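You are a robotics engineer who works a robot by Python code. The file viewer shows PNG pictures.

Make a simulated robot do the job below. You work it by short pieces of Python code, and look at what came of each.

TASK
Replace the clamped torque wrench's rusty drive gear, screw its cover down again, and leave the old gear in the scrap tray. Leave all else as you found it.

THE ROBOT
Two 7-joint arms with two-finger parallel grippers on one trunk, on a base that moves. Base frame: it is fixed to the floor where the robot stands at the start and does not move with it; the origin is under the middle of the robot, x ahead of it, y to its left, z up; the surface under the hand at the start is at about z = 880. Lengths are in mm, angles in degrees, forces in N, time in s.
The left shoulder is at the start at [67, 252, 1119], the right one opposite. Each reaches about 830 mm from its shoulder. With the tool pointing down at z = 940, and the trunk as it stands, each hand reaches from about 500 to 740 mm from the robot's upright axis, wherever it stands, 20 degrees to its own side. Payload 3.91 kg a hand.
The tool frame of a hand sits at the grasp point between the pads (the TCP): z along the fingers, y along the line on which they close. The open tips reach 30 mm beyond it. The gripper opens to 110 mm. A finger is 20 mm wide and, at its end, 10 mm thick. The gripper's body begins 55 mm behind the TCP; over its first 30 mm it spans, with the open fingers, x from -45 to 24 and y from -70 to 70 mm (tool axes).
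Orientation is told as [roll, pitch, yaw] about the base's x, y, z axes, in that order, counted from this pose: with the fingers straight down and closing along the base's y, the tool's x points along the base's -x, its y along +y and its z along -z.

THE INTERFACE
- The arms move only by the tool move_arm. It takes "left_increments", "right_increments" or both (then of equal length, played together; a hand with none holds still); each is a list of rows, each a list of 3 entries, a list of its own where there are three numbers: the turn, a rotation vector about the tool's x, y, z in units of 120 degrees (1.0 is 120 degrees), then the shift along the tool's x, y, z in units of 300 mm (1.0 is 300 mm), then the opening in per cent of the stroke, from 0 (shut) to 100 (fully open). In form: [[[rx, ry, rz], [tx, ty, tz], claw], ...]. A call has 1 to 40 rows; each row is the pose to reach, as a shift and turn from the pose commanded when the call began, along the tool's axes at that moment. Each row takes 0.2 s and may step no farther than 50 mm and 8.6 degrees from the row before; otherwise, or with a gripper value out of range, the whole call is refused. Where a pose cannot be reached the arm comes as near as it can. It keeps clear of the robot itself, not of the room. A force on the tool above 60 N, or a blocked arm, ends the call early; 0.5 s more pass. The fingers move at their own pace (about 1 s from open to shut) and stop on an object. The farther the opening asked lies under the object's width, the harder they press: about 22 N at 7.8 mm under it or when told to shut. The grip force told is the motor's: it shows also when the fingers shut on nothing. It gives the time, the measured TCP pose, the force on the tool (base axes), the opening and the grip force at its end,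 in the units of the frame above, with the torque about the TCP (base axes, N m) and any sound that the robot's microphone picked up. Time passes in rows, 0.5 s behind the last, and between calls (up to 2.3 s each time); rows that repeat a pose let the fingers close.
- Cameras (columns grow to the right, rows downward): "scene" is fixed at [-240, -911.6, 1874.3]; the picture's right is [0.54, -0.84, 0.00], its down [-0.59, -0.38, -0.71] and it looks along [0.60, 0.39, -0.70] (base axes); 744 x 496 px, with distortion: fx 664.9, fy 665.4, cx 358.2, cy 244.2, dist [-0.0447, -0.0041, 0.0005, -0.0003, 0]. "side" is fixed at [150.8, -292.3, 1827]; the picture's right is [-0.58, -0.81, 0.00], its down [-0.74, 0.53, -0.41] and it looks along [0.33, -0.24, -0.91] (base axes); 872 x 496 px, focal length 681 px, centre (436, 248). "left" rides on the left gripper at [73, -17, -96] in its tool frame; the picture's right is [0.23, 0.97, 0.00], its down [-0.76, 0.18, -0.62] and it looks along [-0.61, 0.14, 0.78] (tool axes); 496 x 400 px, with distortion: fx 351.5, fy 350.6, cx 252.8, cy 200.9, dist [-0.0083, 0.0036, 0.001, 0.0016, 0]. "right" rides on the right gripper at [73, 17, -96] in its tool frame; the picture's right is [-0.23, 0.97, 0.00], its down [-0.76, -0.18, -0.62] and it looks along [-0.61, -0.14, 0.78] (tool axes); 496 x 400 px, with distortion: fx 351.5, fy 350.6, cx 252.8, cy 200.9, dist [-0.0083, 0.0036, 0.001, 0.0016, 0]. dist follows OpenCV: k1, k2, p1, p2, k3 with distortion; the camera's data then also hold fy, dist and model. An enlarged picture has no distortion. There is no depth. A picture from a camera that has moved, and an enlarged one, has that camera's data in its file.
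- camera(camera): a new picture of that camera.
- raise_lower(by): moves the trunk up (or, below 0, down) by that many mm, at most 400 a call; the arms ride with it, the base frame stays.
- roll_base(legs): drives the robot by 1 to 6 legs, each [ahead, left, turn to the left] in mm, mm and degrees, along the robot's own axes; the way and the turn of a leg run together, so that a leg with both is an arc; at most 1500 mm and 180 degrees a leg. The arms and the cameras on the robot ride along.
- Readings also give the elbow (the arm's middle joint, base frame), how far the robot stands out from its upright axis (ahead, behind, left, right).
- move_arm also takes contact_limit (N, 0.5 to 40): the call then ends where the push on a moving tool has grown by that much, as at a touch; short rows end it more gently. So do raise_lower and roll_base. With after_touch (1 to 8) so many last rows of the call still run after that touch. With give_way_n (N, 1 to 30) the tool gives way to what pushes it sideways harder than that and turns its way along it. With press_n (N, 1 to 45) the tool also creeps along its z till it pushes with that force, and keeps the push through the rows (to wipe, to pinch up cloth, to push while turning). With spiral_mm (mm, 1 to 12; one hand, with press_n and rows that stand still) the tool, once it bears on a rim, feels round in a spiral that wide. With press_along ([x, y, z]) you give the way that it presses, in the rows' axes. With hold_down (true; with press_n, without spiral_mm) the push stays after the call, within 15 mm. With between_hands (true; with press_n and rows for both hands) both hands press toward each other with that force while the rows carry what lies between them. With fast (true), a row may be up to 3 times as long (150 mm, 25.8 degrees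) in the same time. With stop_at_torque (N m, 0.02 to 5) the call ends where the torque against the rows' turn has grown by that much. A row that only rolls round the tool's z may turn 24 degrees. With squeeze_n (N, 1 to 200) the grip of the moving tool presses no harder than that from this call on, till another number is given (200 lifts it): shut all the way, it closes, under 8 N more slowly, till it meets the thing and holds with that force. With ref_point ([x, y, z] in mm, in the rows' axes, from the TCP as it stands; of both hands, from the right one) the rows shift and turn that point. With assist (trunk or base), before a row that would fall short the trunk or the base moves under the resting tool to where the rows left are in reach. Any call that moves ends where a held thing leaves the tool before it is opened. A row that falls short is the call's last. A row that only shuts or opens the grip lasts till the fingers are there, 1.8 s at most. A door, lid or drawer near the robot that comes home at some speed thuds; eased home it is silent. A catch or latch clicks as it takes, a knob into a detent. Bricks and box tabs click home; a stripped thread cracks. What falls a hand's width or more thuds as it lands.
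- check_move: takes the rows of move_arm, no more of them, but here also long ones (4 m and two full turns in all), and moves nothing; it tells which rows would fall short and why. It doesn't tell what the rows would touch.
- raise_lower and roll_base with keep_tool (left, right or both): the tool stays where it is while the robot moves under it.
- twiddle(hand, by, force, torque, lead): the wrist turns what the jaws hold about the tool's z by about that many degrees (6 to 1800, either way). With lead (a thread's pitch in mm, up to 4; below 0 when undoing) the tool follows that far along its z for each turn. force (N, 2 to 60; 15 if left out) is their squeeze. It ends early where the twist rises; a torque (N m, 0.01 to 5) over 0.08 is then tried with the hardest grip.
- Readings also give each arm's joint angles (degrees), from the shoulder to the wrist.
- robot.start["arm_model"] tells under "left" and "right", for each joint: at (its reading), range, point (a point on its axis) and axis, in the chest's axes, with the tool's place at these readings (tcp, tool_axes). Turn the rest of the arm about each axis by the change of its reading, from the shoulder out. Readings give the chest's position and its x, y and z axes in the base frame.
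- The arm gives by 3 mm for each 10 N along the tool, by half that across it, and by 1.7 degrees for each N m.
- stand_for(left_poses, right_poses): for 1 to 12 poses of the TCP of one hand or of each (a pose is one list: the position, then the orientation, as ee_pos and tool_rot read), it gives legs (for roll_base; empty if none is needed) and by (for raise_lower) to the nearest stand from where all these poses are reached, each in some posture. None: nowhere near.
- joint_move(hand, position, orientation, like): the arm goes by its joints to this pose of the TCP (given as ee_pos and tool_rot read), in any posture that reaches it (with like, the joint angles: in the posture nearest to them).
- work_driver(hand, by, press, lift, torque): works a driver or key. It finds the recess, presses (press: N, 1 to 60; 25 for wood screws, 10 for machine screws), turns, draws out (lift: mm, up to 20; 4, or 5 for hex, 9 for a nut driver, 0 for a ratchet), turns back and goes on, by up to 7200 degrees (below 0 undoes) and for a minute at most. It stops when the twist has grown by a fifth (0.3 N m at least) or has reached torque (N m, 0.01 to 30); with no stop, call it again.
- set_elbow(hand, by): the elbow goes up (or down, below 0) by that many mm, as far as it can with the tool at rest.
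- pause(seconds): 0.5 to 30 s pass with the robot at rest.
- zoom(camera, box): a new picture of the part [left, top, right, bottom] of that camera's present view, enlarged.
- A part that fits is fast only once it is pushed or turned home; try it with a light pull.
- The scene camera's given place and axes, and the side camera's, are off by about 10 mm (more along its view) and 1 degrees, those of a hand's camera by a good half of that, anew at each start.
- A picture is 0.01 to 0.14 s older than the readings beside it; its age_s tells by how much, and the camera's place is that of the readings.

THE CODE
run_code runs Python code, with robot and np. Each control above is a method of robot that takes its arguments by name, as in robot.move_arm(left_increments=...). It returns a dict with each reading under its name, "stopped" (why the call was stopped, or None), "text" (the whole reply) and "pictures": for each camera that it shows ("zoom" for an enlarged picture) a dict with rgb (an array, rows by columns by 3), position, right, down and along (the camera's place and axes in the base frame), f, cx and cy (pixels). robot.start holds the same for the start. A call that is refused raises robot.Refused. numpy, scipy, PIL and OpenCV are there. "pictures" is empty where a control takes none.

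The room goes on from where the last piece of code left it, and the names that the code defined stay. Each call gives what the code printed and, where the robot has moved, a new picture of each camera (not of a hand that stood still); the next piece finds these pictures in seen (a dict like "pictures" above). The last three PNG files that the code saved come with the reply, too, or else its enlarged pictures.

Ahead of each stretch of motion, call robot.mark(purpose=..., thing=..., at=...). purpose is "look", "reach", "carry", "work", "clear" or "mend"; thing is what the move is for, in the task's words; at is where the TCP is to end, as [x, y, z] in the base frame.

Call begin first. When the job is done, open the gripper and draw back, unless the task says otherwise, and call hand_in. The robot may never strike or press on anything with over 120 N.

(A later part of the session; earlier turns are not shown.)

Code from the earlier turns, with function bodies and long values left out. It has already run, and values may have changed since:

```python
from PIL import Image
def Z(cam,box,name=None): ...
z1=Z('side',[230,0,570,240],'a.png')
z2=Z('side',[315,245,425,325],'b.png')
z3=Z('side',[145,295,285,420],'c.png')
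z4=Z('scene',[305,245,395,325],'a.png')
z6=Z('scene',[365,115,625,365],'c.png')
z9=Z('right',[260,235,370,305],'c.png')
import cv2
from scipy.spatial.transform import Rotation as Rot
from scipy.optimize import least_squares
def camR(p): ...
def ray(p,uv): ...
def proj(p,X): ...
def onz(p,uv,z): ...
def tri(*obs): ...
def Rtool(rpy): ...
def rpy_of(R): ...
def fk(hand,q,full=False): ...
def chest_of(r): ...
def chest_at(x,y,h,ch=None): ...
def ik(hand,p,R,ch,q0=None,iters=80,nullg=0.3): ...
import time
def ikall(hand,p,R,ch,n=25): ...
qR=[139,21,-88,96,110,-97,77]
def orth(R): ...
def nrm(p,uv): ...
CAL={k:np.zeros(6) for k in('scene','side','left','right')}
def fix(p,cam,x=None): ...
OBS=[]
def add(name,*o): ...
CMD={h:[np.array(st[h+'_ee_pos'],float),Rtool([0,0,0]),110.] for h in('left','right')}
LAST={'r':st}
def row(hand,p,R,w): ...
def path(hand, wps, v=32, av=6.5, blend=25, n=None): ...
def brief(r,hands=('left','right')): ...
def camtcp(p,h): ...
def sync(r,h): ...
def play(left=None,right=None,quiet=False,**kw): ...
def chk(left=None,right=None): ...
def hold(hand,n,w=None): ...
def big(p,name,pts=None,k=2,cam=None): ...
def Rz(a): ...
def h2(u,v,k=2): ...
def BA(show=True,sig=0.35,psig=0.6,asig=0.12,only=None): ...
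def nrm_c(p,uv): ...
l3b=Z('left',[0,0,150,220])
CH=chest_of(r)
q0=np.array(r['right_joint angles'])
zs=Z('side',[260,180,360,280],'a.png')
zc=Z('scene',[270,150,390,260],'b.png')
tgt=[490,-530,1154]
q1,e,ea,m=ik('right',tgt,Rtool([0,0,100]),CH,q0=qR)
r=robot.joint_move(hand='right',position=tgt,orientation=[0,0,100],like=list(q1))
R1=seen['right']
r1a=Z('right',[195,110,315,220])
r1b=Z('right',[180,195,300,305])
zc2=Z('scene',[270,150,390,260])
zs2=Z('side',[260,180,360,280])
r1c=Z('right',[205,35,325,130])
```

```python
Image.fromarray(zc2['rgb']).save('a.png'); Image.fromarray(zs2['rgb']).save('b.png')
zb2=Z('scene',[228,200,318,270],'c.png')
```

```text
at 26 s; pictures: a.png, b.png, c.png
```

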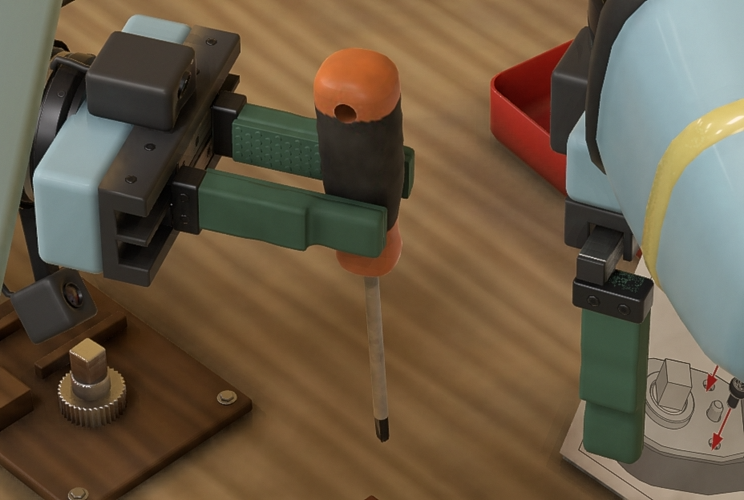

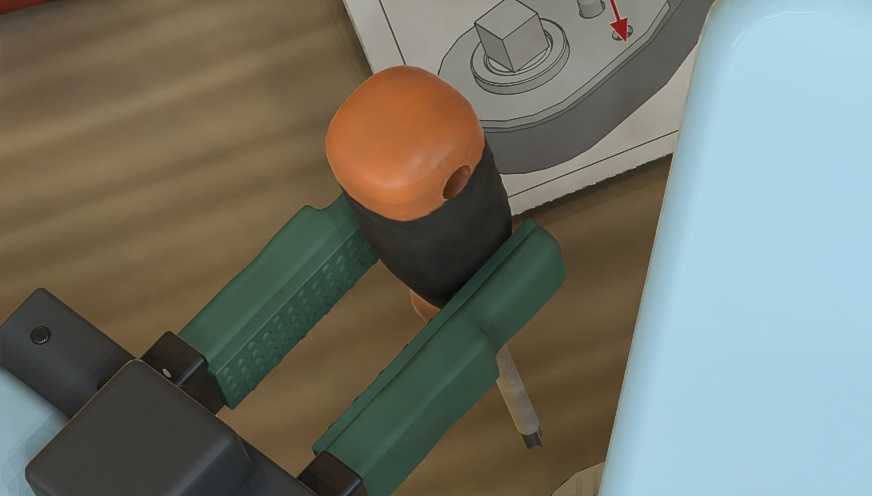

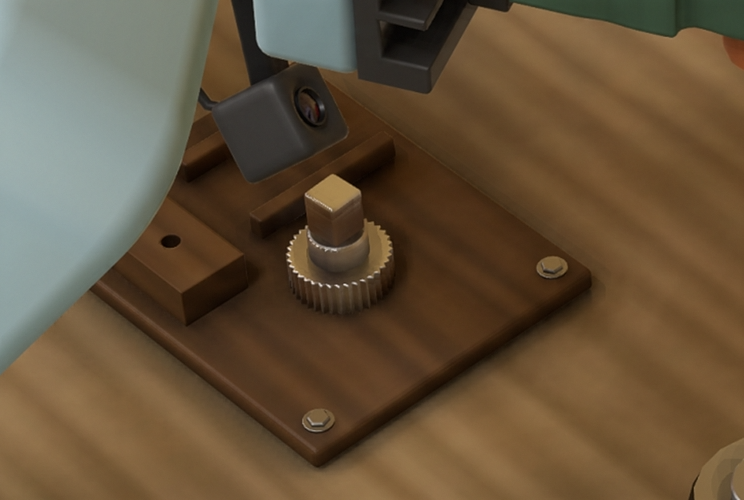

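```python
OBS[:]=[o for o in OBS if o[0] not in('cb','tc','cardT','hh','r2f','r1f')]
add('cb',('side',z2,(739,325)),('scene',z4,(365,465)),('right',r1c,h2(826,379)))
add('sN',('right',r1a,h2(615,361))); add('sF',('right',r1a,h2(396,333)))
add('pin',('right',r1a,h2(507,352))); add('sq',('right',r1a,h2(479,550)))
add('cb2',('right',r1c,h2(731,514))); add('cb3',('right',r1c,h2(308,453)))
add('bF',('right',r1b,h2(246,331)),('scene',zb2,(552,265))); add('bN',('right',r1b,h2(709,380)),('scene',zb2,(318,417)))
add('h1',('right',r1b,h2(600,675)),('scene',zb2,(171,241)))
add('nsq',('scene',zb2,(333,191)),('side',z3,(449,200)))
add('dtip',('right',r1b,h2(442,73)),('scene',zc2,(384,439)),('side',zs2,(537,446)))
add('r2n',('left',l3b,h2(42,226))); add('blk',('left',l3b,h2(107,63)))
PRI={'cardL':(2,882,3),'cardR':(2,882,3)}
t=time.time(); C3,P3=BA(); print(time.time()-t); CAL.update(C3)
```

```text
cost 29.513177981189983 worst [('dtip', 'scene', 2.5), ('dtip', 'side', 1.8), ('dtip', 'right', 1.6), ('sb2', 'side', 1.1), ('pin', 'scene', 1.1)]
scene [ 4.94  0.21 -6.44 -0.61 -0.45  0.09]
side [ 2.48  4.08  0.17 -0.22  0.09 -0.43]
left [ 2.36 -0.34 11.48  0.44  0.03 -0.14]
right [ 3.65  0.76 15.54 -0.25  0.07 -0.15]
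bF [ 571.83 -250.91  886.95]
bN [ 481.88 -232.3   887.22]
bc [ 606.26 -125.33  884.3 ]
blk [ 527.92 -116.52  899.07]
cardL [ 630.72 -401.33  883.09]
cardR [ 544.81 -812.15  882.7 ]
cb [ 439.76 -469.34  887.31]
cb2 [ 455.31 -472.54  934.62]
cb3 [ 500.44 -481.75  934.26]
dtip [ 517.28 -379.96  970.7 ]
h1 [ 507.68 -157.09  899.58]
h2 [ 513.53 -129.78  899.51]
nsq [ 534.09 -200.67  921.44]
pin [ 491.62 -411.75  937.3 ]
r2n [ 541.77 -131.23  893.29]
sF [ 506.96 -414.09  934.52]
sN [ 476.36 -407.82  934.76]
sb [550.   -36.93 888.49]
sb2 [541.17 -52.38 889.91]
sq [ 496.87 -387.59  951.21]
tip [450.56 -19.82 884.12]
tip2 [442.81 -27.6  885.74]
['left', '355.0', '-79.6', '1176.9'] [ 0.02  0.39  0.45  0.06 -0.01  0.02]
['left', '462.8', '-6.7', '1058.6'] [ 0.03 -0.17  0.07 -0.03 -0.03  0.  ]
['left', '488.8', '-44.5', '1063.6'] [ 0.13 -0.11 -0.14 -0.    0.01 -0.03]
['left', '492.4', '-46.4', '1008.5'] [ 0.33  0.43  0.17  0.05 -0.05  0.03]
['left', '502.2', '-55.5', '1014.0'] [-0.5  -0.68 -0.66 -0.07  0.07 -0.02]
['right', '198.4', '-401.9', '1159.3'] [ 0.16  0.   -0.03  0.   -0.04  0.01]
['right', '486.3', '-604.9', '1249.8'] [-0.21 -0.26 -0.11 -0.07  0.07 -0.04]
0.9820733070373535
at 26 s; pictures: none, as the robot has not moved
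```

```python
def fitline(obs,z0,x0):
    rays=[ray(fix(p,c),uv) for c,p,uv in obs]
    def res(v):
        a=np.array([v[0],v[1],z0]); dd=np.array([v[2],v[3],1.]); out=[]
        for o,dr in rays:
            n=np.cross(dd,dr); out.append((a-o)@n/np.linalg.norm(n))
        return out
    s=least_squares(res,[*x0,0,0]); return s.x,s.fun
ob=[('scene',zc2,(371.5,282)),('scene',zc2,(380.5,415)),('scene',zc2,(357.5,90)),('scene',zc2,(361,160)),('right',r1b,h2(436,145)),('right',r1b,h2(420,640)),('side',zs2,(405,142)),('side',zs2,(505,365)),('side',zs2,(528,425))]
print(fitline(ob,1150,(513,-377)))
print(fitline(ob[:4]+ob[6:],1150,(513,-377)))
print(fitline(ob[:6],1150,(513,-377)))
Ll=robot.camera(camera='left')['pictures']['left']; tp,tR=camtcp(Ll,'left'); print(tp,rpy_of(tR),tp+tR@[0,0,17],tR[:,1])
big(Ll,'a.png',[tp+tR@np.array([x,y,17+x*0.035]) for x in range(-70,70,10) for y in(-14,0,14)],cam='left')
```

```text
(array([ 512.92, -375.89,   -0.02,    0.02]), array([ 0.38,  0.13,  0.32, -0.29,  0.01, -0.4 , -0.25,  0.32, -0.44]))
(array([ 513.21, -375.8 ,   -0.02,    0.02]), array([ 0.23, -0.05,  0.22, -0.4 , -0.11,  0.44, -0.33]))
(array([ 511.97, -376.74,   -0.03,    0.02]), array([ 0.23, -0.05,  0.22, -0.4 , -0.  ,  0.  ]))
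[ 509.03 -361.03 1111.41] [  0.77 -87.77 -73.82] [ 513.98 -377.28 1110.75] [0.96 0.29 0.  ]
at 26 s; pictures: a.png
```

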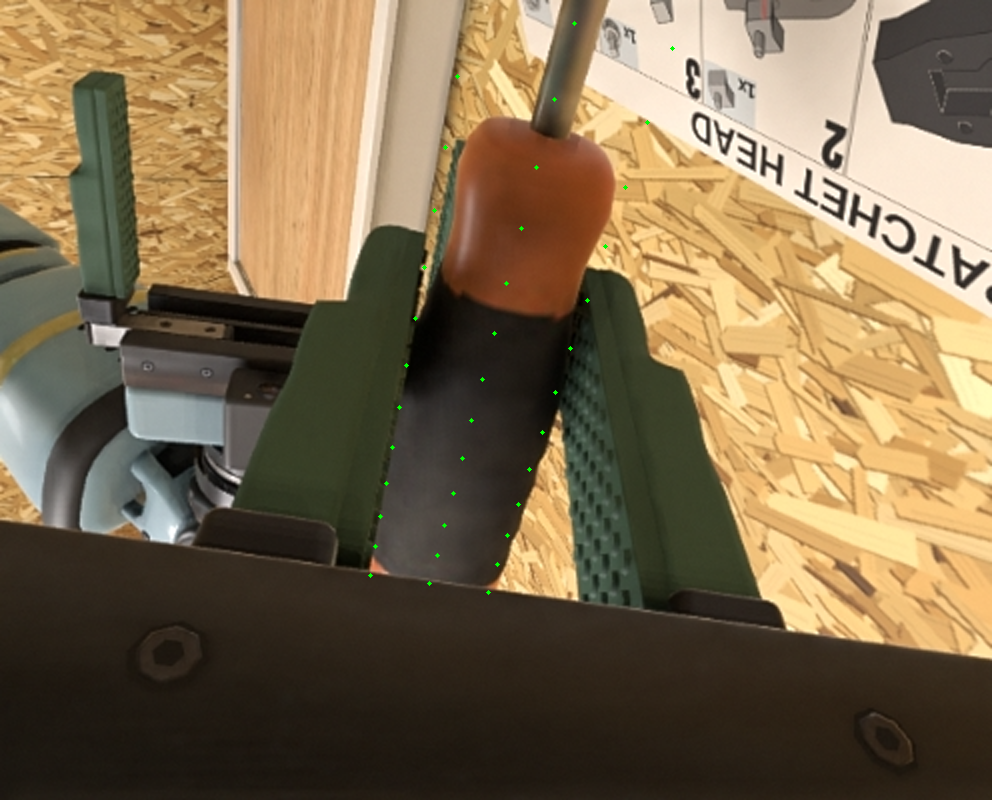

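```python
v,_=fitline(ob,1157,(513,-377)); print(v.round(4))
zt=-np.array([v[2],v[3],1.]); zt/=np.linalg.norm(zt)
yt=Rtool([0,0,106.8])[:,1]; yt=yt-zt*(yt@zt); yt/=np.linalg.norm(yt); RH=np.c_[np.cross(yt,zt),yt,zt]
pH=np.array([v[0]+0.2,v[1]-0.2,1157.]); print(pH,rpy_of(RH))
CMD['right'][0]=(np.array([490,-530,1154])+np.array([490,-531,1154.2])+camtcp(R1,'right')[0])/3; print(CMD['right'][0])
pa=path('right',[(pH+RH[:,0]*60,RH,62),(pH,None,50)],v=26,blend=22)
chk(right=pa)
robot.mark(purpose='reach',thing='screwdriver',at=list(pH))
r=play(right=pa)
```

```text
[ 512.78 -375.73   -0.02    0.02]
[ 512.98 -375.93 1157.  ] [ -0.78   1.61 106.8 ]
[ 490.29 -530.38 1153.99]
every row is in reach
right pos [513.6, -374.8, 1157.7] rot [-0.7, 1.6, 106.6] F [0.7, -0.7, -0.2] T [0.02, -0.02, -0.02] w 50.1 g 0.0 q [143.1, -2.7, -85.1, 62.7, 109.2, -104.6, -54.1]
   cmd [ 512.98 -375.93 1157.  ] [ -0.78   1.61 106.8 ] 
stopped: None | t 28.4 | ["right joints allow a turn about the tool's z of: [240.0, -120.0]"]
at 28 s; pictures: scene, right, side
```

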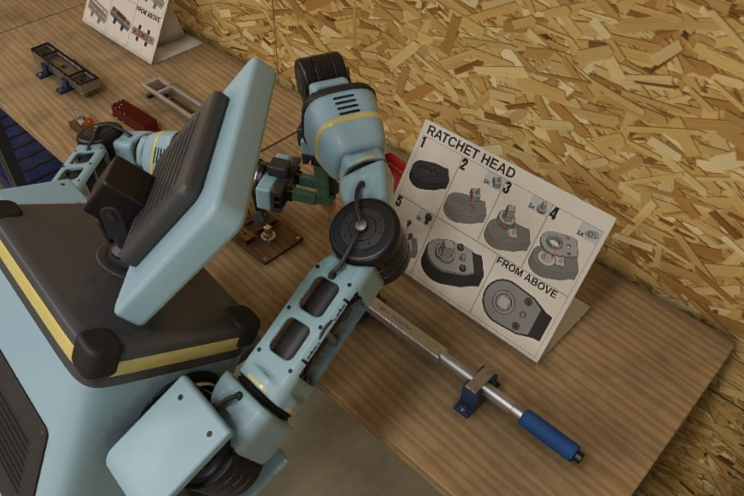

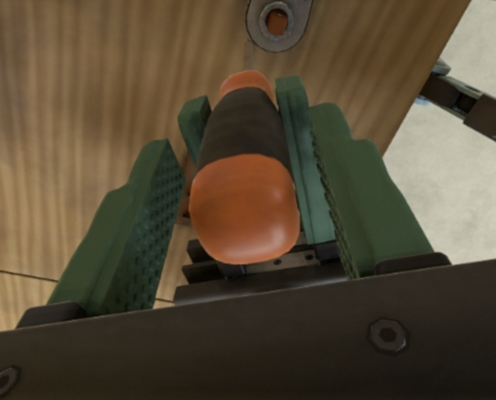

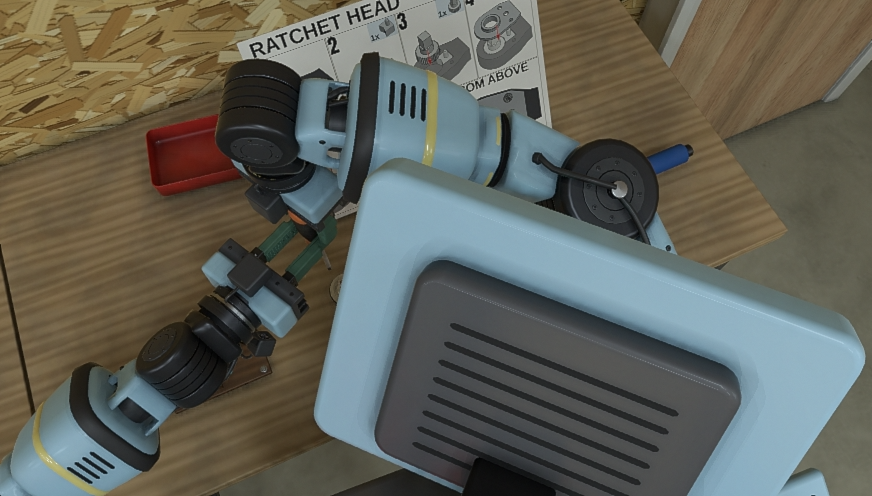

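```python
R2=seen['right']; tp,tR=camtcp(R2,'right'); print(tp,rpy_of(tR))
r2a=Z('right',[130,0,400,280]); 
big(r2a,'a.png',[tp+tR@np.array([x,y,z]) for z in(-17,-5,78,186) for x,y in((0,0),(14,0),(-14,0),(0,14),(0,-14))],cam='right')
r2b=Z('right',[205,0,325,100]); big(r2b,'b.png')
Ll=robot.camera(camera='left')['pictures']['left']; big(Ll,'c.png')
```

```text
[ 511.77 -375.24 1155.32] [ -0.77   1.62 106.67]
at 28 s; pictures: a.png, b.png, c.png
```

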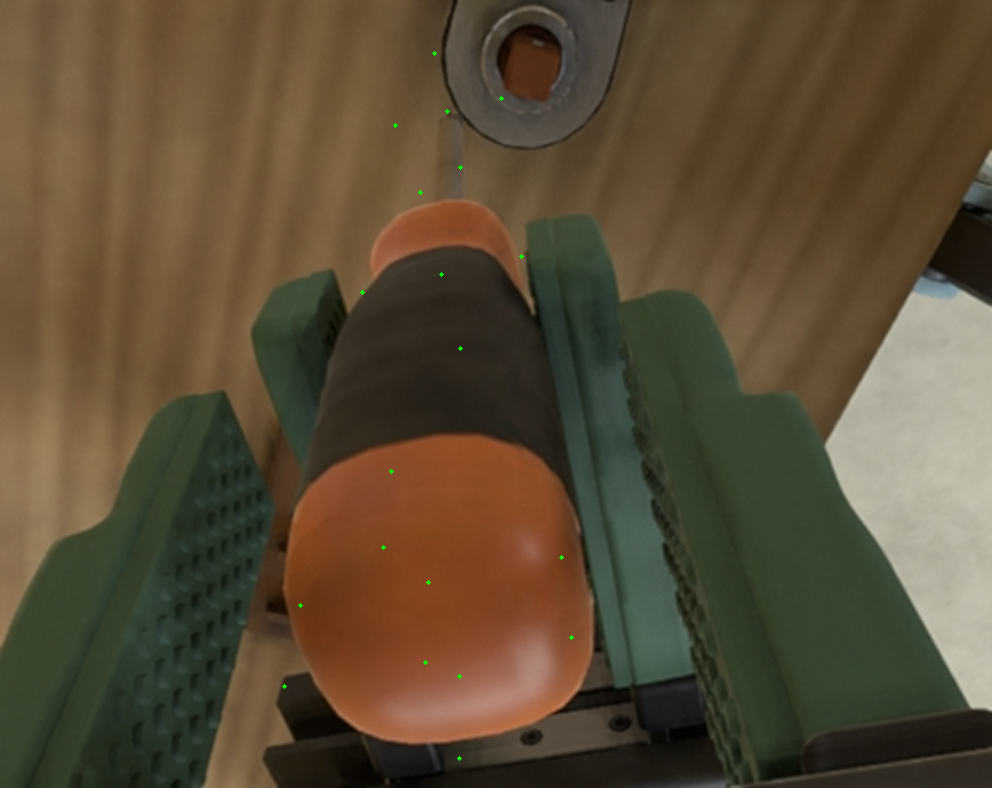

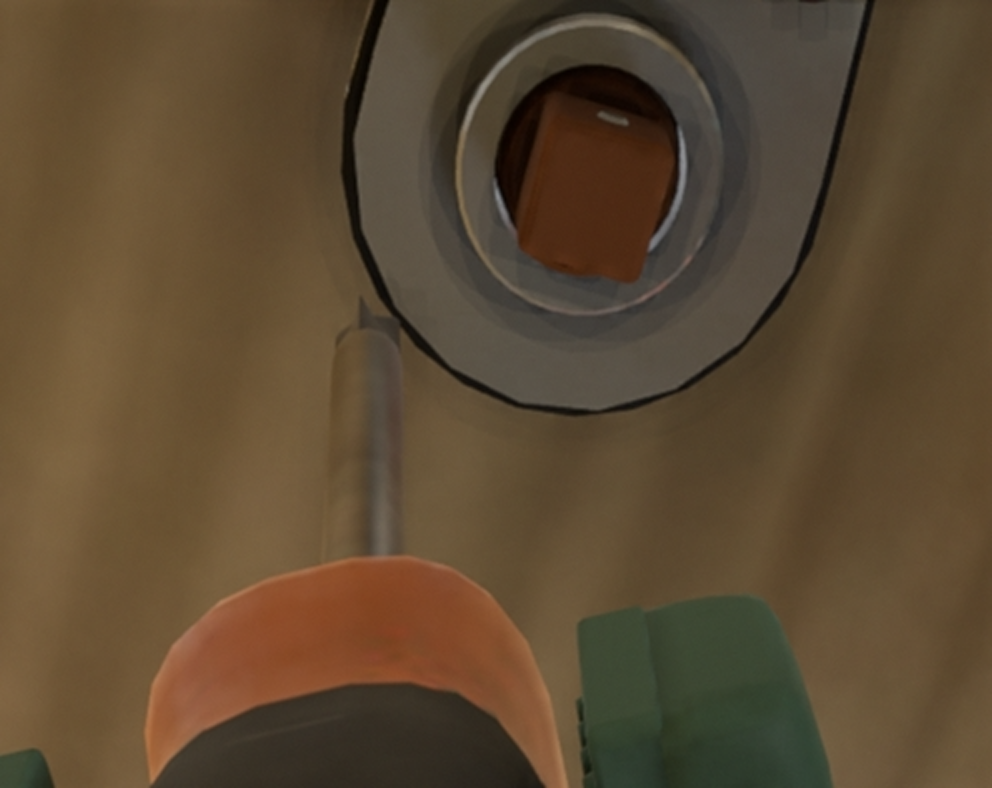

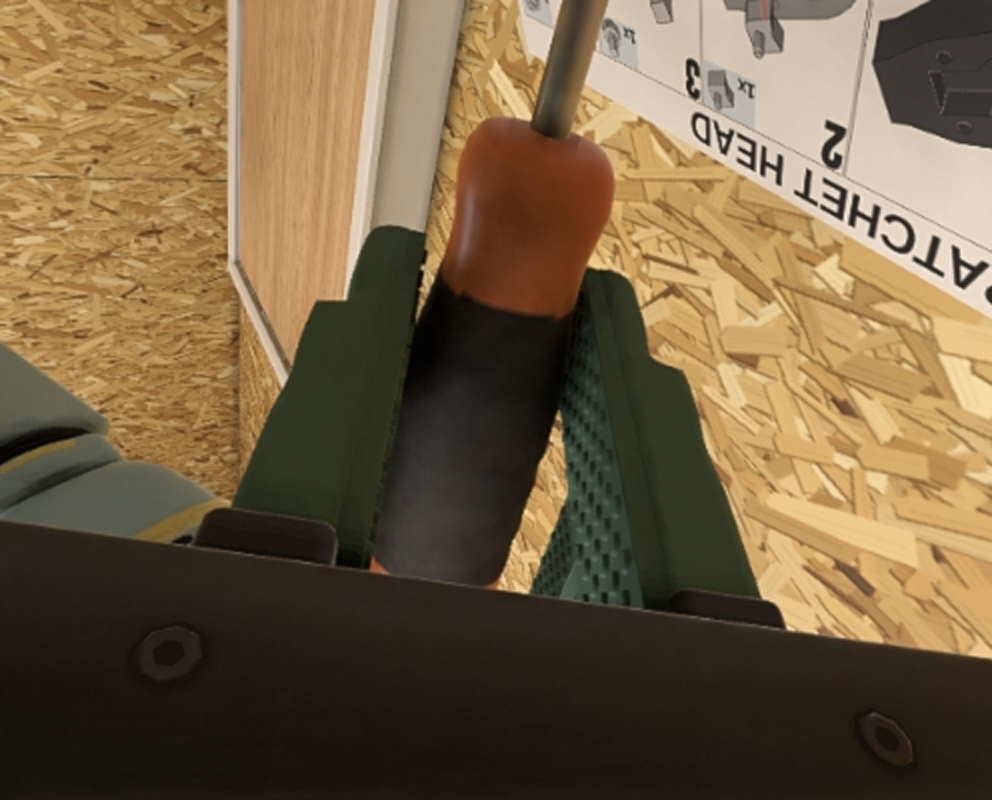

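```python
pH2=CMD['right'][0]+RH[:,1]*0.7
robot.mark(purpose='reach',thing='screwdriver',at=list(pH2))
r=play(right=[(pH2,RH,38),(pH2,RH,0),(pH2,RH,0)]); brief(r,['left'])
HAND_REL=(CMD['right'][0].copy(),CMD['right'][1].copy(),CMD['left'][0].copy(),CMD['left'][1].copy())
if 24<r['right_grip_width']<34 and r['right_grip_force']>18:
    Rw=Rtool([0,-25,-60]); pW=np.array([434.5,-311,1000.])
    robot.mark(purpose='clear',thing='screwdriver',at=list(pW))
    pl,Rl,_=CMD['left']
    pa=[(pl,Rl,52)]; CMD['left'][2]=52
    pa+=path('left',[(pl-Rl[:,2]*50,None,60),(pW,Rw,70)],v=26,av=6,blend=14)
    chk(left=pa)
    q=r['left_joint angles']
    for p,R,w in pa: q,e,ea,m=ik('left',p,R,CH,q0=q,iters=30,nullg=0.05)
    print(q,e,m,len(pa))
```

```text
right pos [512.1, -376.1, 1157.5] rot [-0.6, 1.8, 106.6] F [-1.8, -0.2, -0.3] T [-0.01, 0.01, 0.0] w 29.3 g 22.3 q [143.1, -2.5, -85.0, 63.1, 109.2, -104.6, -53.9]
   cmd [ 512.31 -376.14 1156.99] [ -0.78   1.61 106.8 ] 
stopped: None | t 29.6 | ["right joints allow a turn about the tool's z of: [240.0, -120.0]"]
left pos [507.8, -361.3, 1110.0] rot [-0.6, -87.8, -72.5] F [1.8, 1.5, -1.6] T [-0.01, 0.01, 0.05] w 27.6 g 22.0 q [100.7, 55.1, -70.2, 130.4, -146.7, 20.6, -128.6]
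   cmd [ 508.5  -360.9  1111.17] [  0.12 -87.77 -73.23] 
stopped: None | t 29.6 | ["right joints allow a turn about the tool's z of: [240.0, -120.0]"]
every row is in reach
[ 124.01   43.24  -84.58  133.73  -99.07   76.95 -131.36] 1.46309704135021e-13 10.265247801415342 16
at 30 s; pictures: scene, right, side
```

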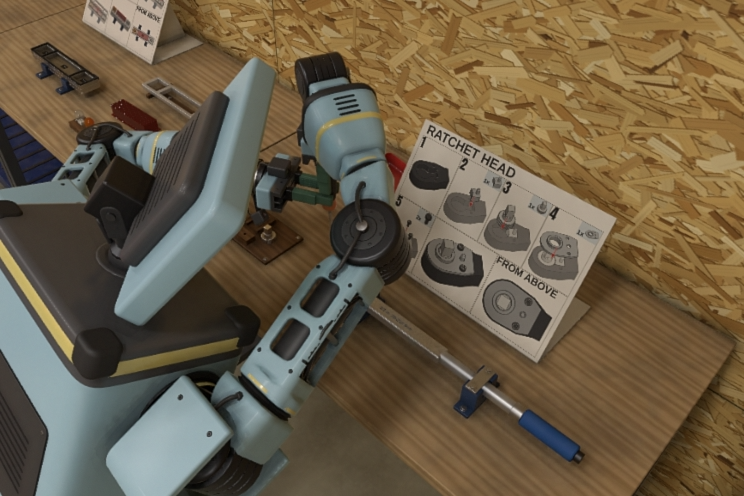

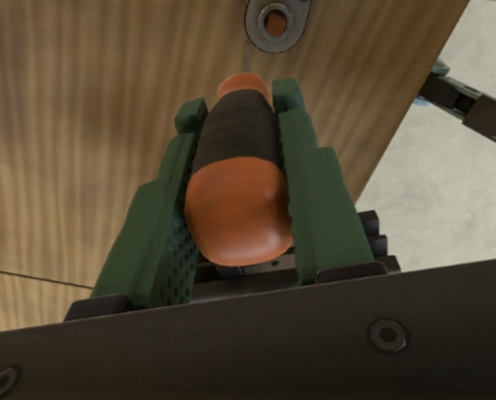

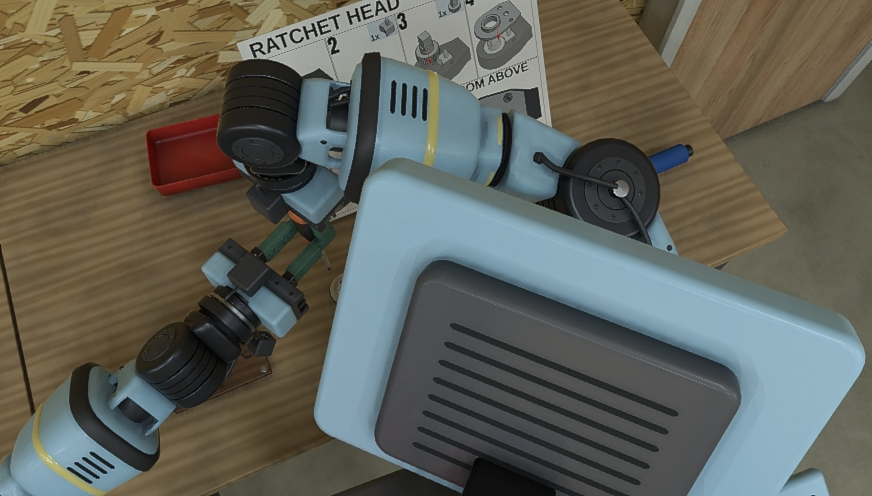

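```python
DL=186.5
RD=Rtool([0,0,100]); sF=P3['sF'].copy(); sN=P3['sN'].copy()
pr=np.array([sF[0],sF[1],sF[2]+13+DL])
nL=len(pa)
pb=hold('right',5)+path('right',[([pr[0]+2,pr[1]+4,1152],RD,None),(pr,None,None)],v=10,n=nL-5,blend=6)
robot.mark(purpose='carry',thing='screwdriver to the far cover screw',at=list(pr))
r=play(left=pa,right=pb)
```

```text
left pos [432.6, -311.3, 999.9] rot [0.1, -24.7, -60.3] F [-0.2, -0.4, -0.4] T [-0.01, -0.02, -0.02] w 68.4 g 0.0 q [128.4, 43.5, -88.5, 134.2, -97.6, 74.3, -130.8]
   cmd [ 434.5 -311.  1000. ] [  0. -25. -60.] 
right pos [505.7, -412.9, 1134.2] rot [0.1, 0.0, 100.0] F [0.0, 0.6, 0.0] T [-0.02, -0.01, 0.02] w 29.3 g 21.7 q [141.7, 4.9, -86.6, 71.3, 110.6, -102.1, -46.8]
   cmd [ 506.96 -414.09 1134.02] [  0.   0. 100.] 
stopped: None | t 33.5 | ["left joints allow a turn about the tool's z of: [40.0, -300.0]", "right joints allow a turn about the tool's z of: [240.0, -120.0]"]
at 33 s; pictures: scene, right, left, side
```

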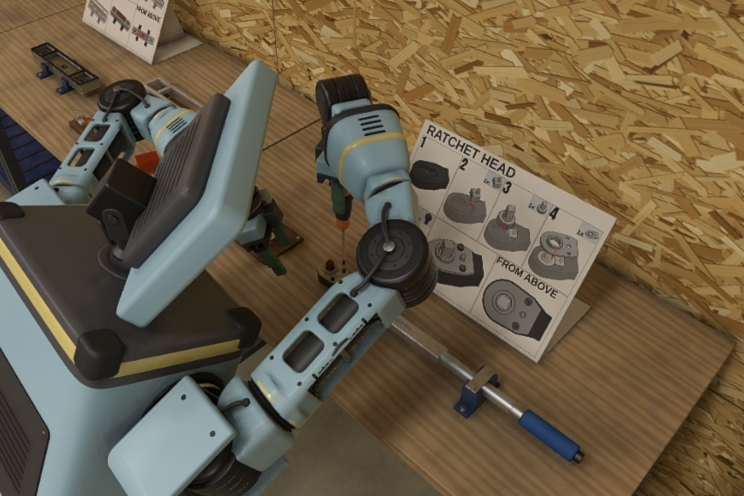

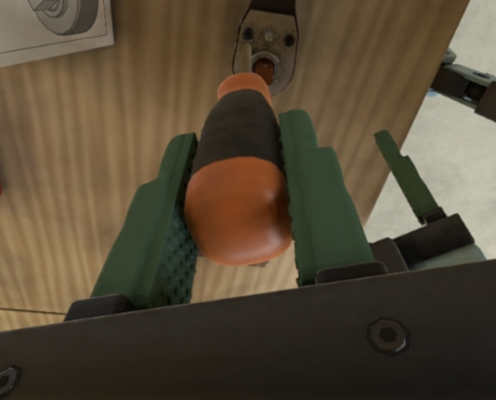

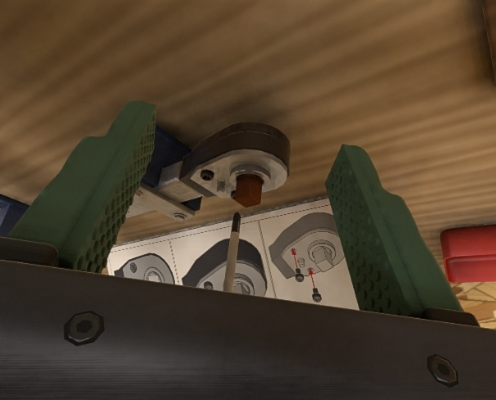

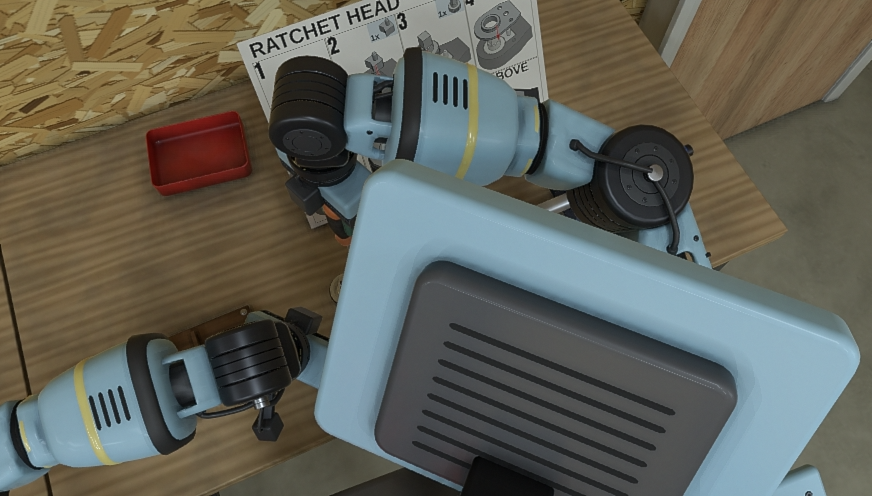

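```python
l4=Z('left',[180,135,300,245]); big(l4,'a.png')
r3=Z('right',[220,5,310,80]); big(r3,'b.png')
c3=Z('scene',[305,225,395,305],'c.png')
```

```text
at 33 s; pictures: a.png, b.png, c.png
```

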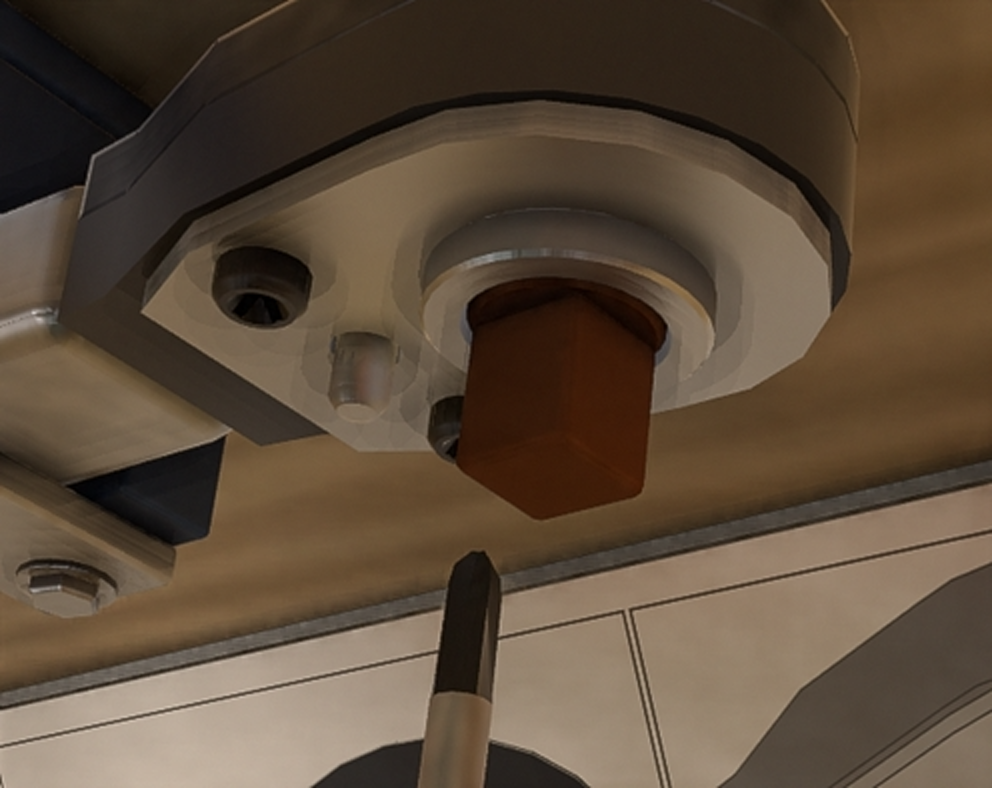

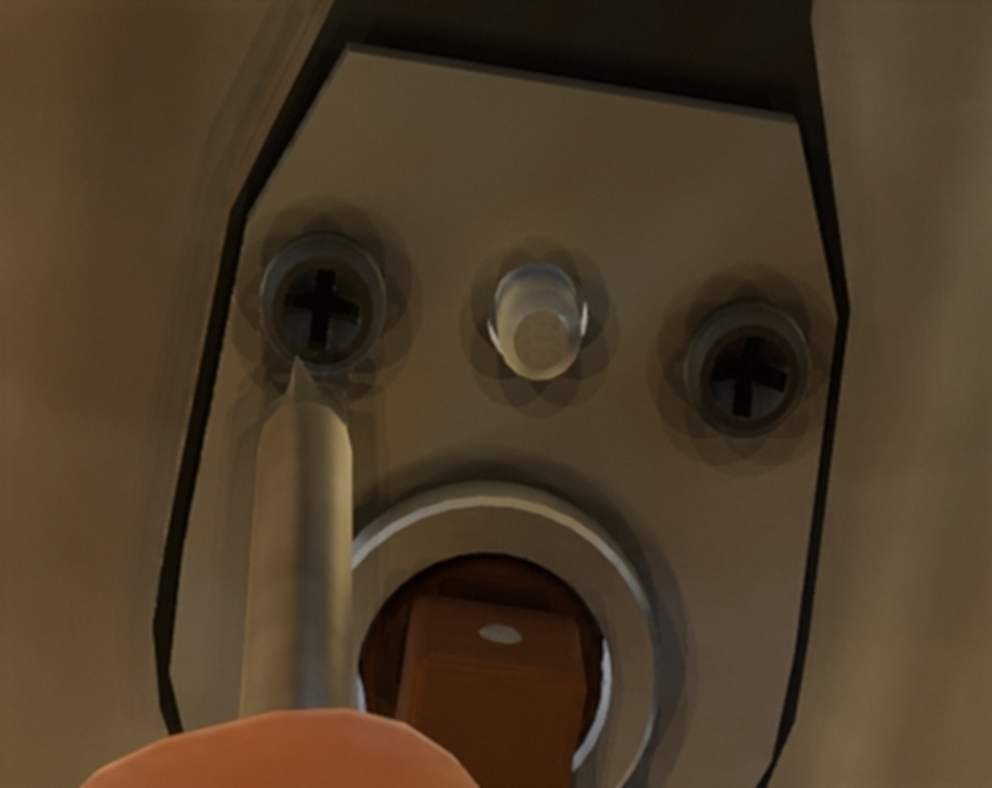

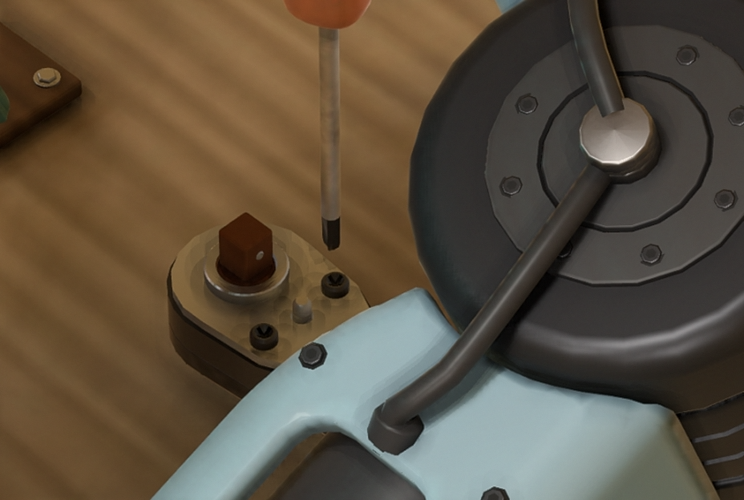

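```python
add('cN',('left',l4,h2(141,313)),('right',r3,h2(797,124)),('side',z2,(484,265)),('right',r1a,h2(640,247)))
add('cF',('left',l4,h2(358,451)),('right',r3,h2(349,52)),('side',z2,(431,142)),('right',r1a,h2(409,218)))
add('sN',('left',l4,h2(259,307)),('right',r3,h2(747,378))); add('sF',('right',r3,h2(322,308)))
add('pin',('left',l4,h2(356,411)),('right',r3,h2(540,342))); add('sq',('left',l4,h2(553,476)))
add('cb3',('left',l4,h2(65,599)))
add('tip3',('left',l4,h2(477,554)),('scene',c3,(332,248)))
OBS[:]=[o for o in OBS if not(o[0]=='sN' and o[2] is z9)]
C4,P4=BA(only=['cN','cF','sN','sF','pin','sq','tip3','h1','h2','nsq','cb2','cb3']); CAL.update(C4)
print('tip-sF',P4['tip3']-P4['sF'])
print(proj(fix(r3,'right'),P4['tip3'])*2)
ob=[('left',l4,h2(477,554)),('left',l4,h2(452,780)),('scene',c3,(332,240)),('scene',c3,(329,35)),('right',r3,h2(306,440)),('right',r3,h2(298,700))]
print(fitline(ob,947,(507,-414)))
print(camtcp(r3,'right')[0])
```

```text
cost 38.65806840043636 worst [('dtip', 'scene', 2.4), ('dtip', 'right', 1.8), ('dtip', 'side', 1.6), ('cN', 'side', 1.6), ('pin', 'scene', 1.5)]
scene [ 5.31 -2.97 -5.57 -0.49 -0.43  0.19]
side [ 2.76  2.78 -0.07 -0.19  0.1  -0.33]
left [ 2.27  0.27 11.51  0.18 -0.01 -0.14]
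right [ 3.72  1.16 15.52 -0.42  0.1  -0.14]
cF [ 503.85 -430.01  932.36]
cN [ 472.54 -423.48  932.1 ]
cb2 [ 455.34 -472.83  936.06]
cb3 [ 500.33 -482.01  935.92]
h1 [ 507.58 -157.41  899.77]
h2 [ 513.49 -130.09  899.41]
nsq [ 533.94 -201.02  921.86]
pin [ 491.38 -412.2   938.91]
sF [ 506.76 -414.47  935.83]
sN [ 476.4  -408.14  935.94]
sq [ 496.84 -387.85  952.  ]
tip3 [ 507.88 -412.5   947.94]
['left', '355.0', '-79.6', '1176.9'] [-0.12  0.67  0.36  0.12  0.02  0.07]
['left', '367.2', '-227.7', '1057.2'] [ 0.35 -0.73 -0.14 -0.15 -0.05 -0.04]
['left', '462.8', '-6.7', '1058.6'] [-0.   -0.09  0.08 -0.01 -0.03  0.02]
['left', '488.8', '-44.5', '1063.6'] [ 0.05 -0.08 -0.12  0.01  0.02 -0.02]
['left', '492.4', '-46.4', '1008.5'] [ 0.29  0.34  0.15  0.04 -0.04  0.02]
['left', '502.2', '-55.5', '1014.0'] [-0.53 -0.75 -0.72 -0.08  0.08 -0.02]
['right', '486.3', '-604.9', '1249.8'] [-0.14  0.17 -0.09  0.01  0.04 -0.04]
['right', '503.1', '-486.8', '1227.5'] [-0.04 -0.35 -0.27 -0.09  0.    0.  ]
tip-sF [ 1.11  1.97 12.1 ]
[302.32 368.32]
(array([ 507.57, -412.79,   -0.  ,    0.  ]), array([ 0.1 , -0.22,  0.06,  0.05, -0.08, -0.08]))
[ 507.26 -412.   1131.47]
at 33 s; pictures: none, as the robot has not moved
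```

```python
k1=Z('left',[275,250,340,310]); im=cv2.resize(k1['rgb'],None,fx=2,fy=2,interpolation=cv2.INTER_CUBIC); Image.fromarray(im[::-1,::-1].copy()).save('a.png')
Image.fromarray(cv2.resize(z1['rgb'][255:400,250:380],None,fx=6,fy=6,interpolation=cv2.INTER_CUBIC)).save('b.png')
Image.fromarray(cv2.resize(z6['rgb'][185:280,175:260],None,fx=9,fy=9,interpolation=cv2.INTER_CUBIC)).save('c.png')
```

```text
at 33 s; pictures: a.png, b.png, c.png
```

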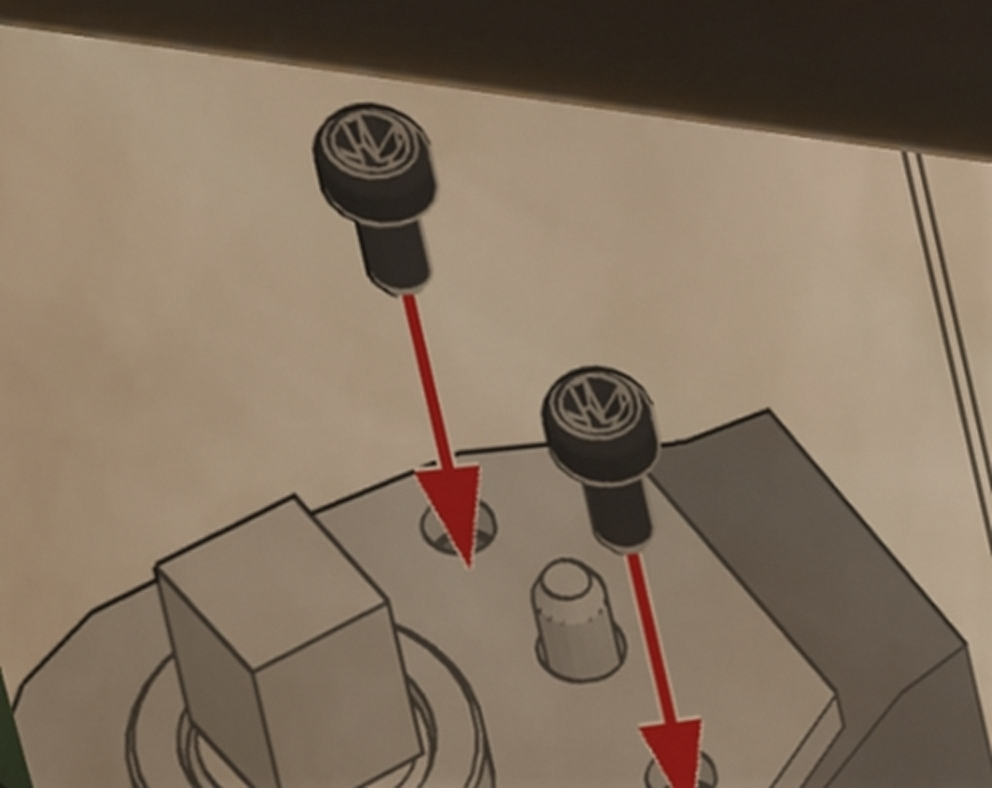

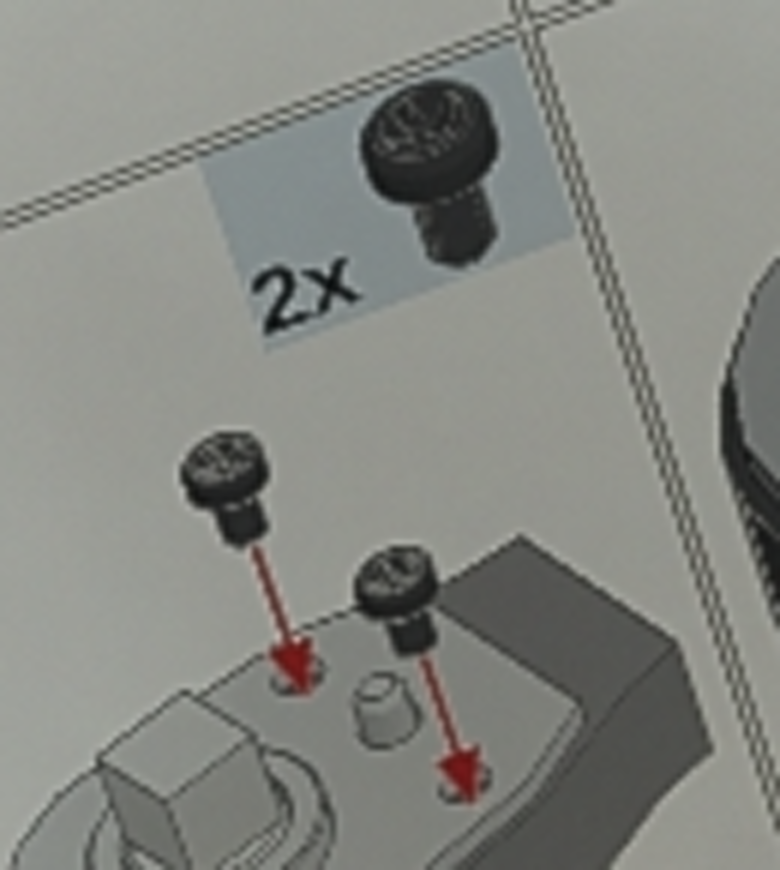

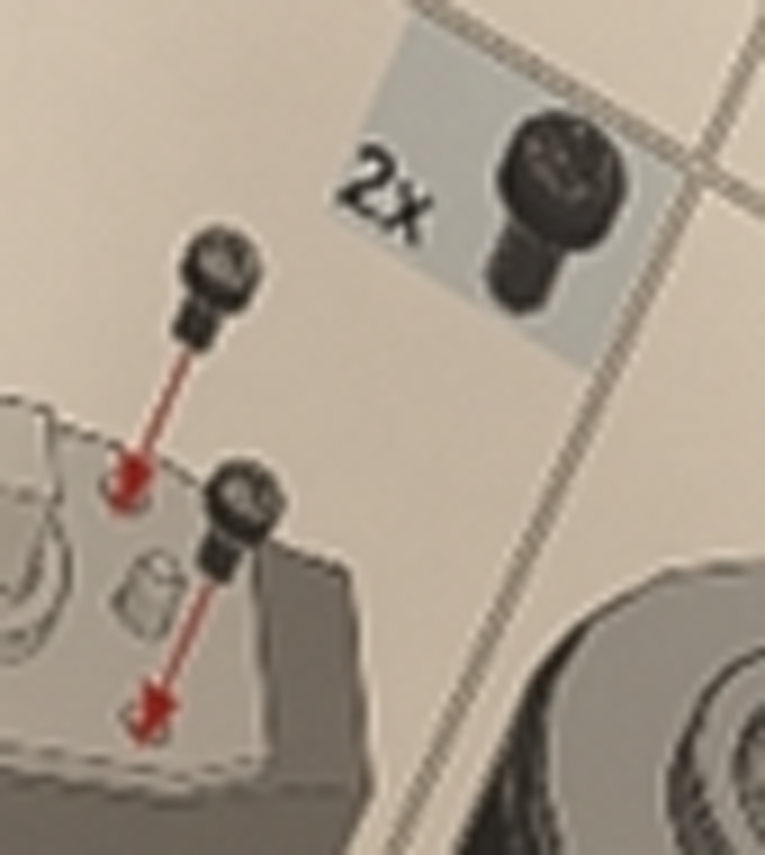

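```python
pr=CMD['right'][0]+[-0.9,-1.8,-6]
robot.mark(purpose='work',thing='far cover screw',at=list(pr))
r=play(right=[((CMD['right'][0]+pr)/2,RD,0),(pr,RD,0)])
OVER_F=pr.copy()
c4=Z('scene',[305,225,395,305],'a.png'); l5=Z('left',[180,135,300,245]); big(l5,'b.png')
tp=tri((fix(c4,'scene'),(335,264)),(fix(l5,'left'),h2(470,500)))
```

```text
right pos [505.5, -415.5, 1128.1] rot [0.0, 0.0, 99.9] F [-0.2, 0.0, -0.5] T [0.01, -0.02, -0.02] w 29.3 g 22.1 q [141.1, 5.6, -86.7, 72.5, 110.2, -101.6, -46.5]
   cmd [ 506.06 -415.89 1128.02] [  0.   0. 100.] 
stopped: None | t 34.3 | ["right joints allow a turn about the tool's z of: [240.0, -120.0]"]
at 34 s; pictures: scene, right, side, a.png, b.png
```

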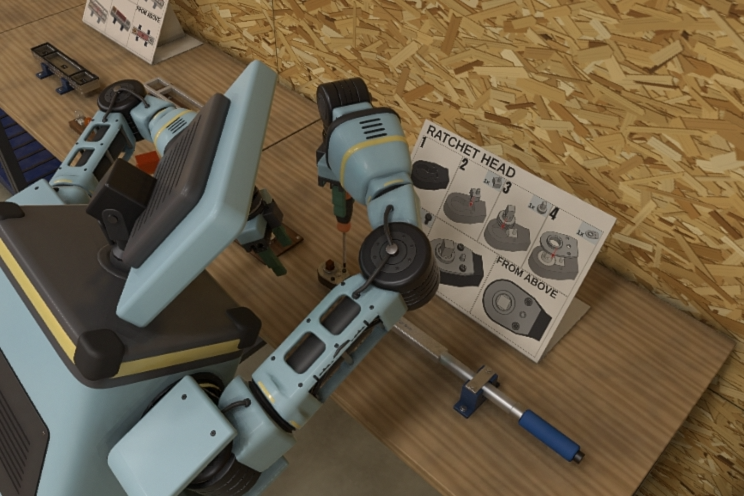

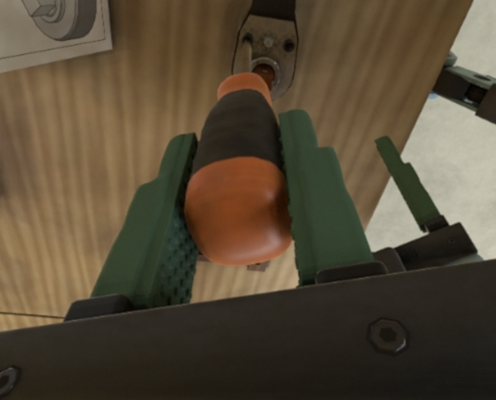

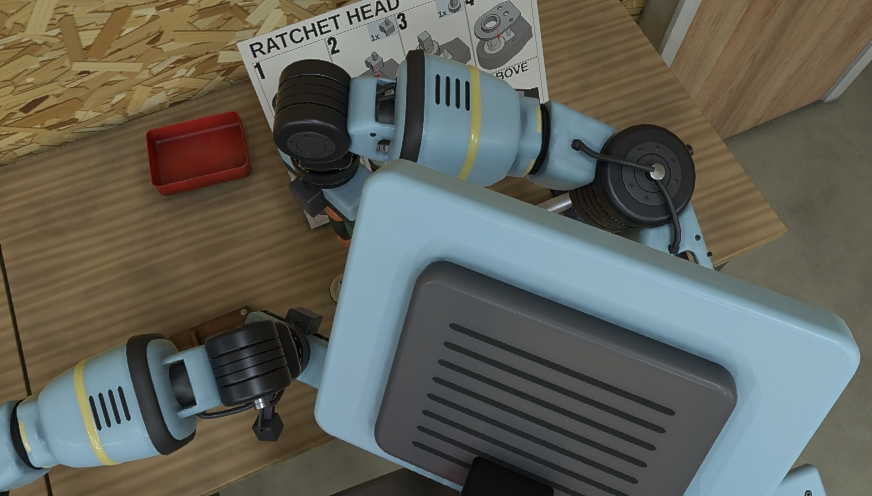

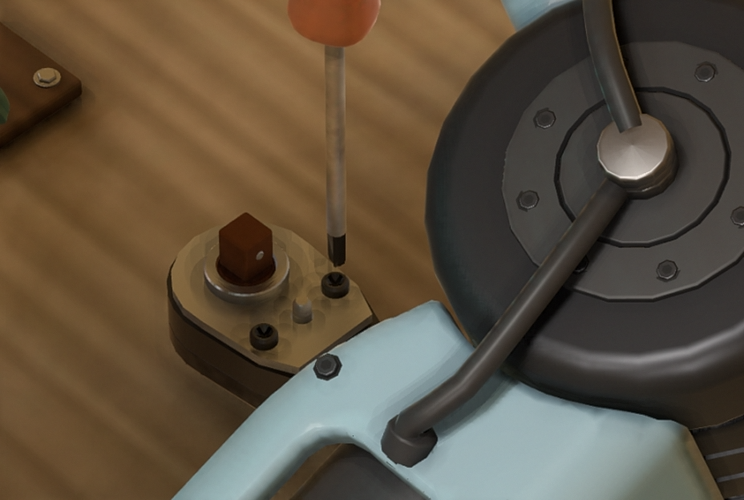

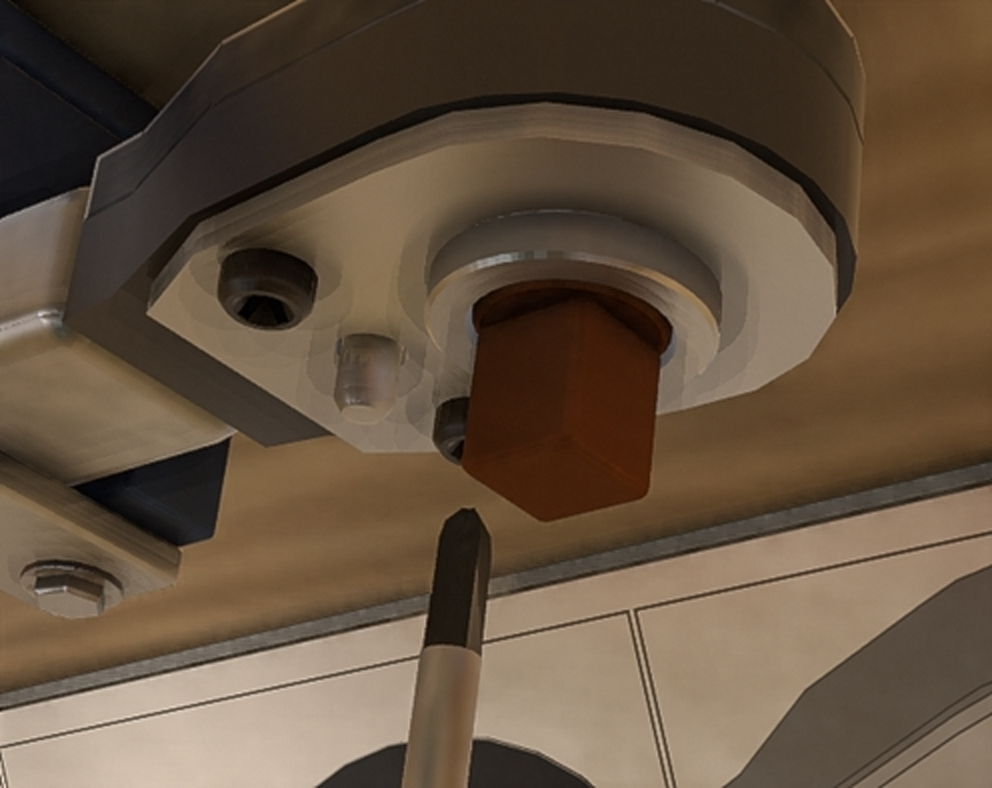

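```python
r=robot.work_driver(hand='right',by=-2520,press=10,lift=4); LAST['r']=r
print(r['text'])
c5=Z('scene',[305,225,395,305],'a.png'); l6=Z('left',[180,135,300,245]); big(l6,'b.png')
```

```text
time_s: 93.9
left_ee_pos: [432.4, -311.4, 1000.0]
left_tool_rot: [0.2, -24.7, -60.3]
left_force: [0.3, 0.2, 0.8]
left_ft_torque: [-0.01, 0.04, -0.02]
left_grip_width: 68.4
left_grip_force: 0.1
left_joint angles: [127.8, 43.5, -89.0, 134.2, -98.3, 74.0, -130.8]
left_elbow: [455.8, 64.0, 1161.6]
right_ee_pos: [503.5, -414.3, 1126.3]
right_tool_rot: [0.1, 0.7, -176.3]
right_force: [0.4, 0.2, -0.5]
right_ft_torque: [0.02, 0.01, -0.04]
right_grip_width: 29.3
right_grip_force: 21.7
right_joint angles: [132.2, 4.6, -74.2, 73.9, 98.7, -109.4, -127.3]
right_elbow: [318.9, -636.8, 1205.8]
trunk travel left (down, up): [-382.0, 132.0]
robot x, y, heading: [17.1, -291.8, -16.1]
stands out: [603.0, 297.0, 523.0, 322.0]
chest position: [61.8, -303.9, 1129.1]
chest axes: [[0.8464, -0.2445, -0.4732], [0.2776, 0.9607, 0.0], [0.4546, -0.1314, 0.881]]
turned: -848.0
at 94 s; pictures: scene, right, side, a.png, b.png
```

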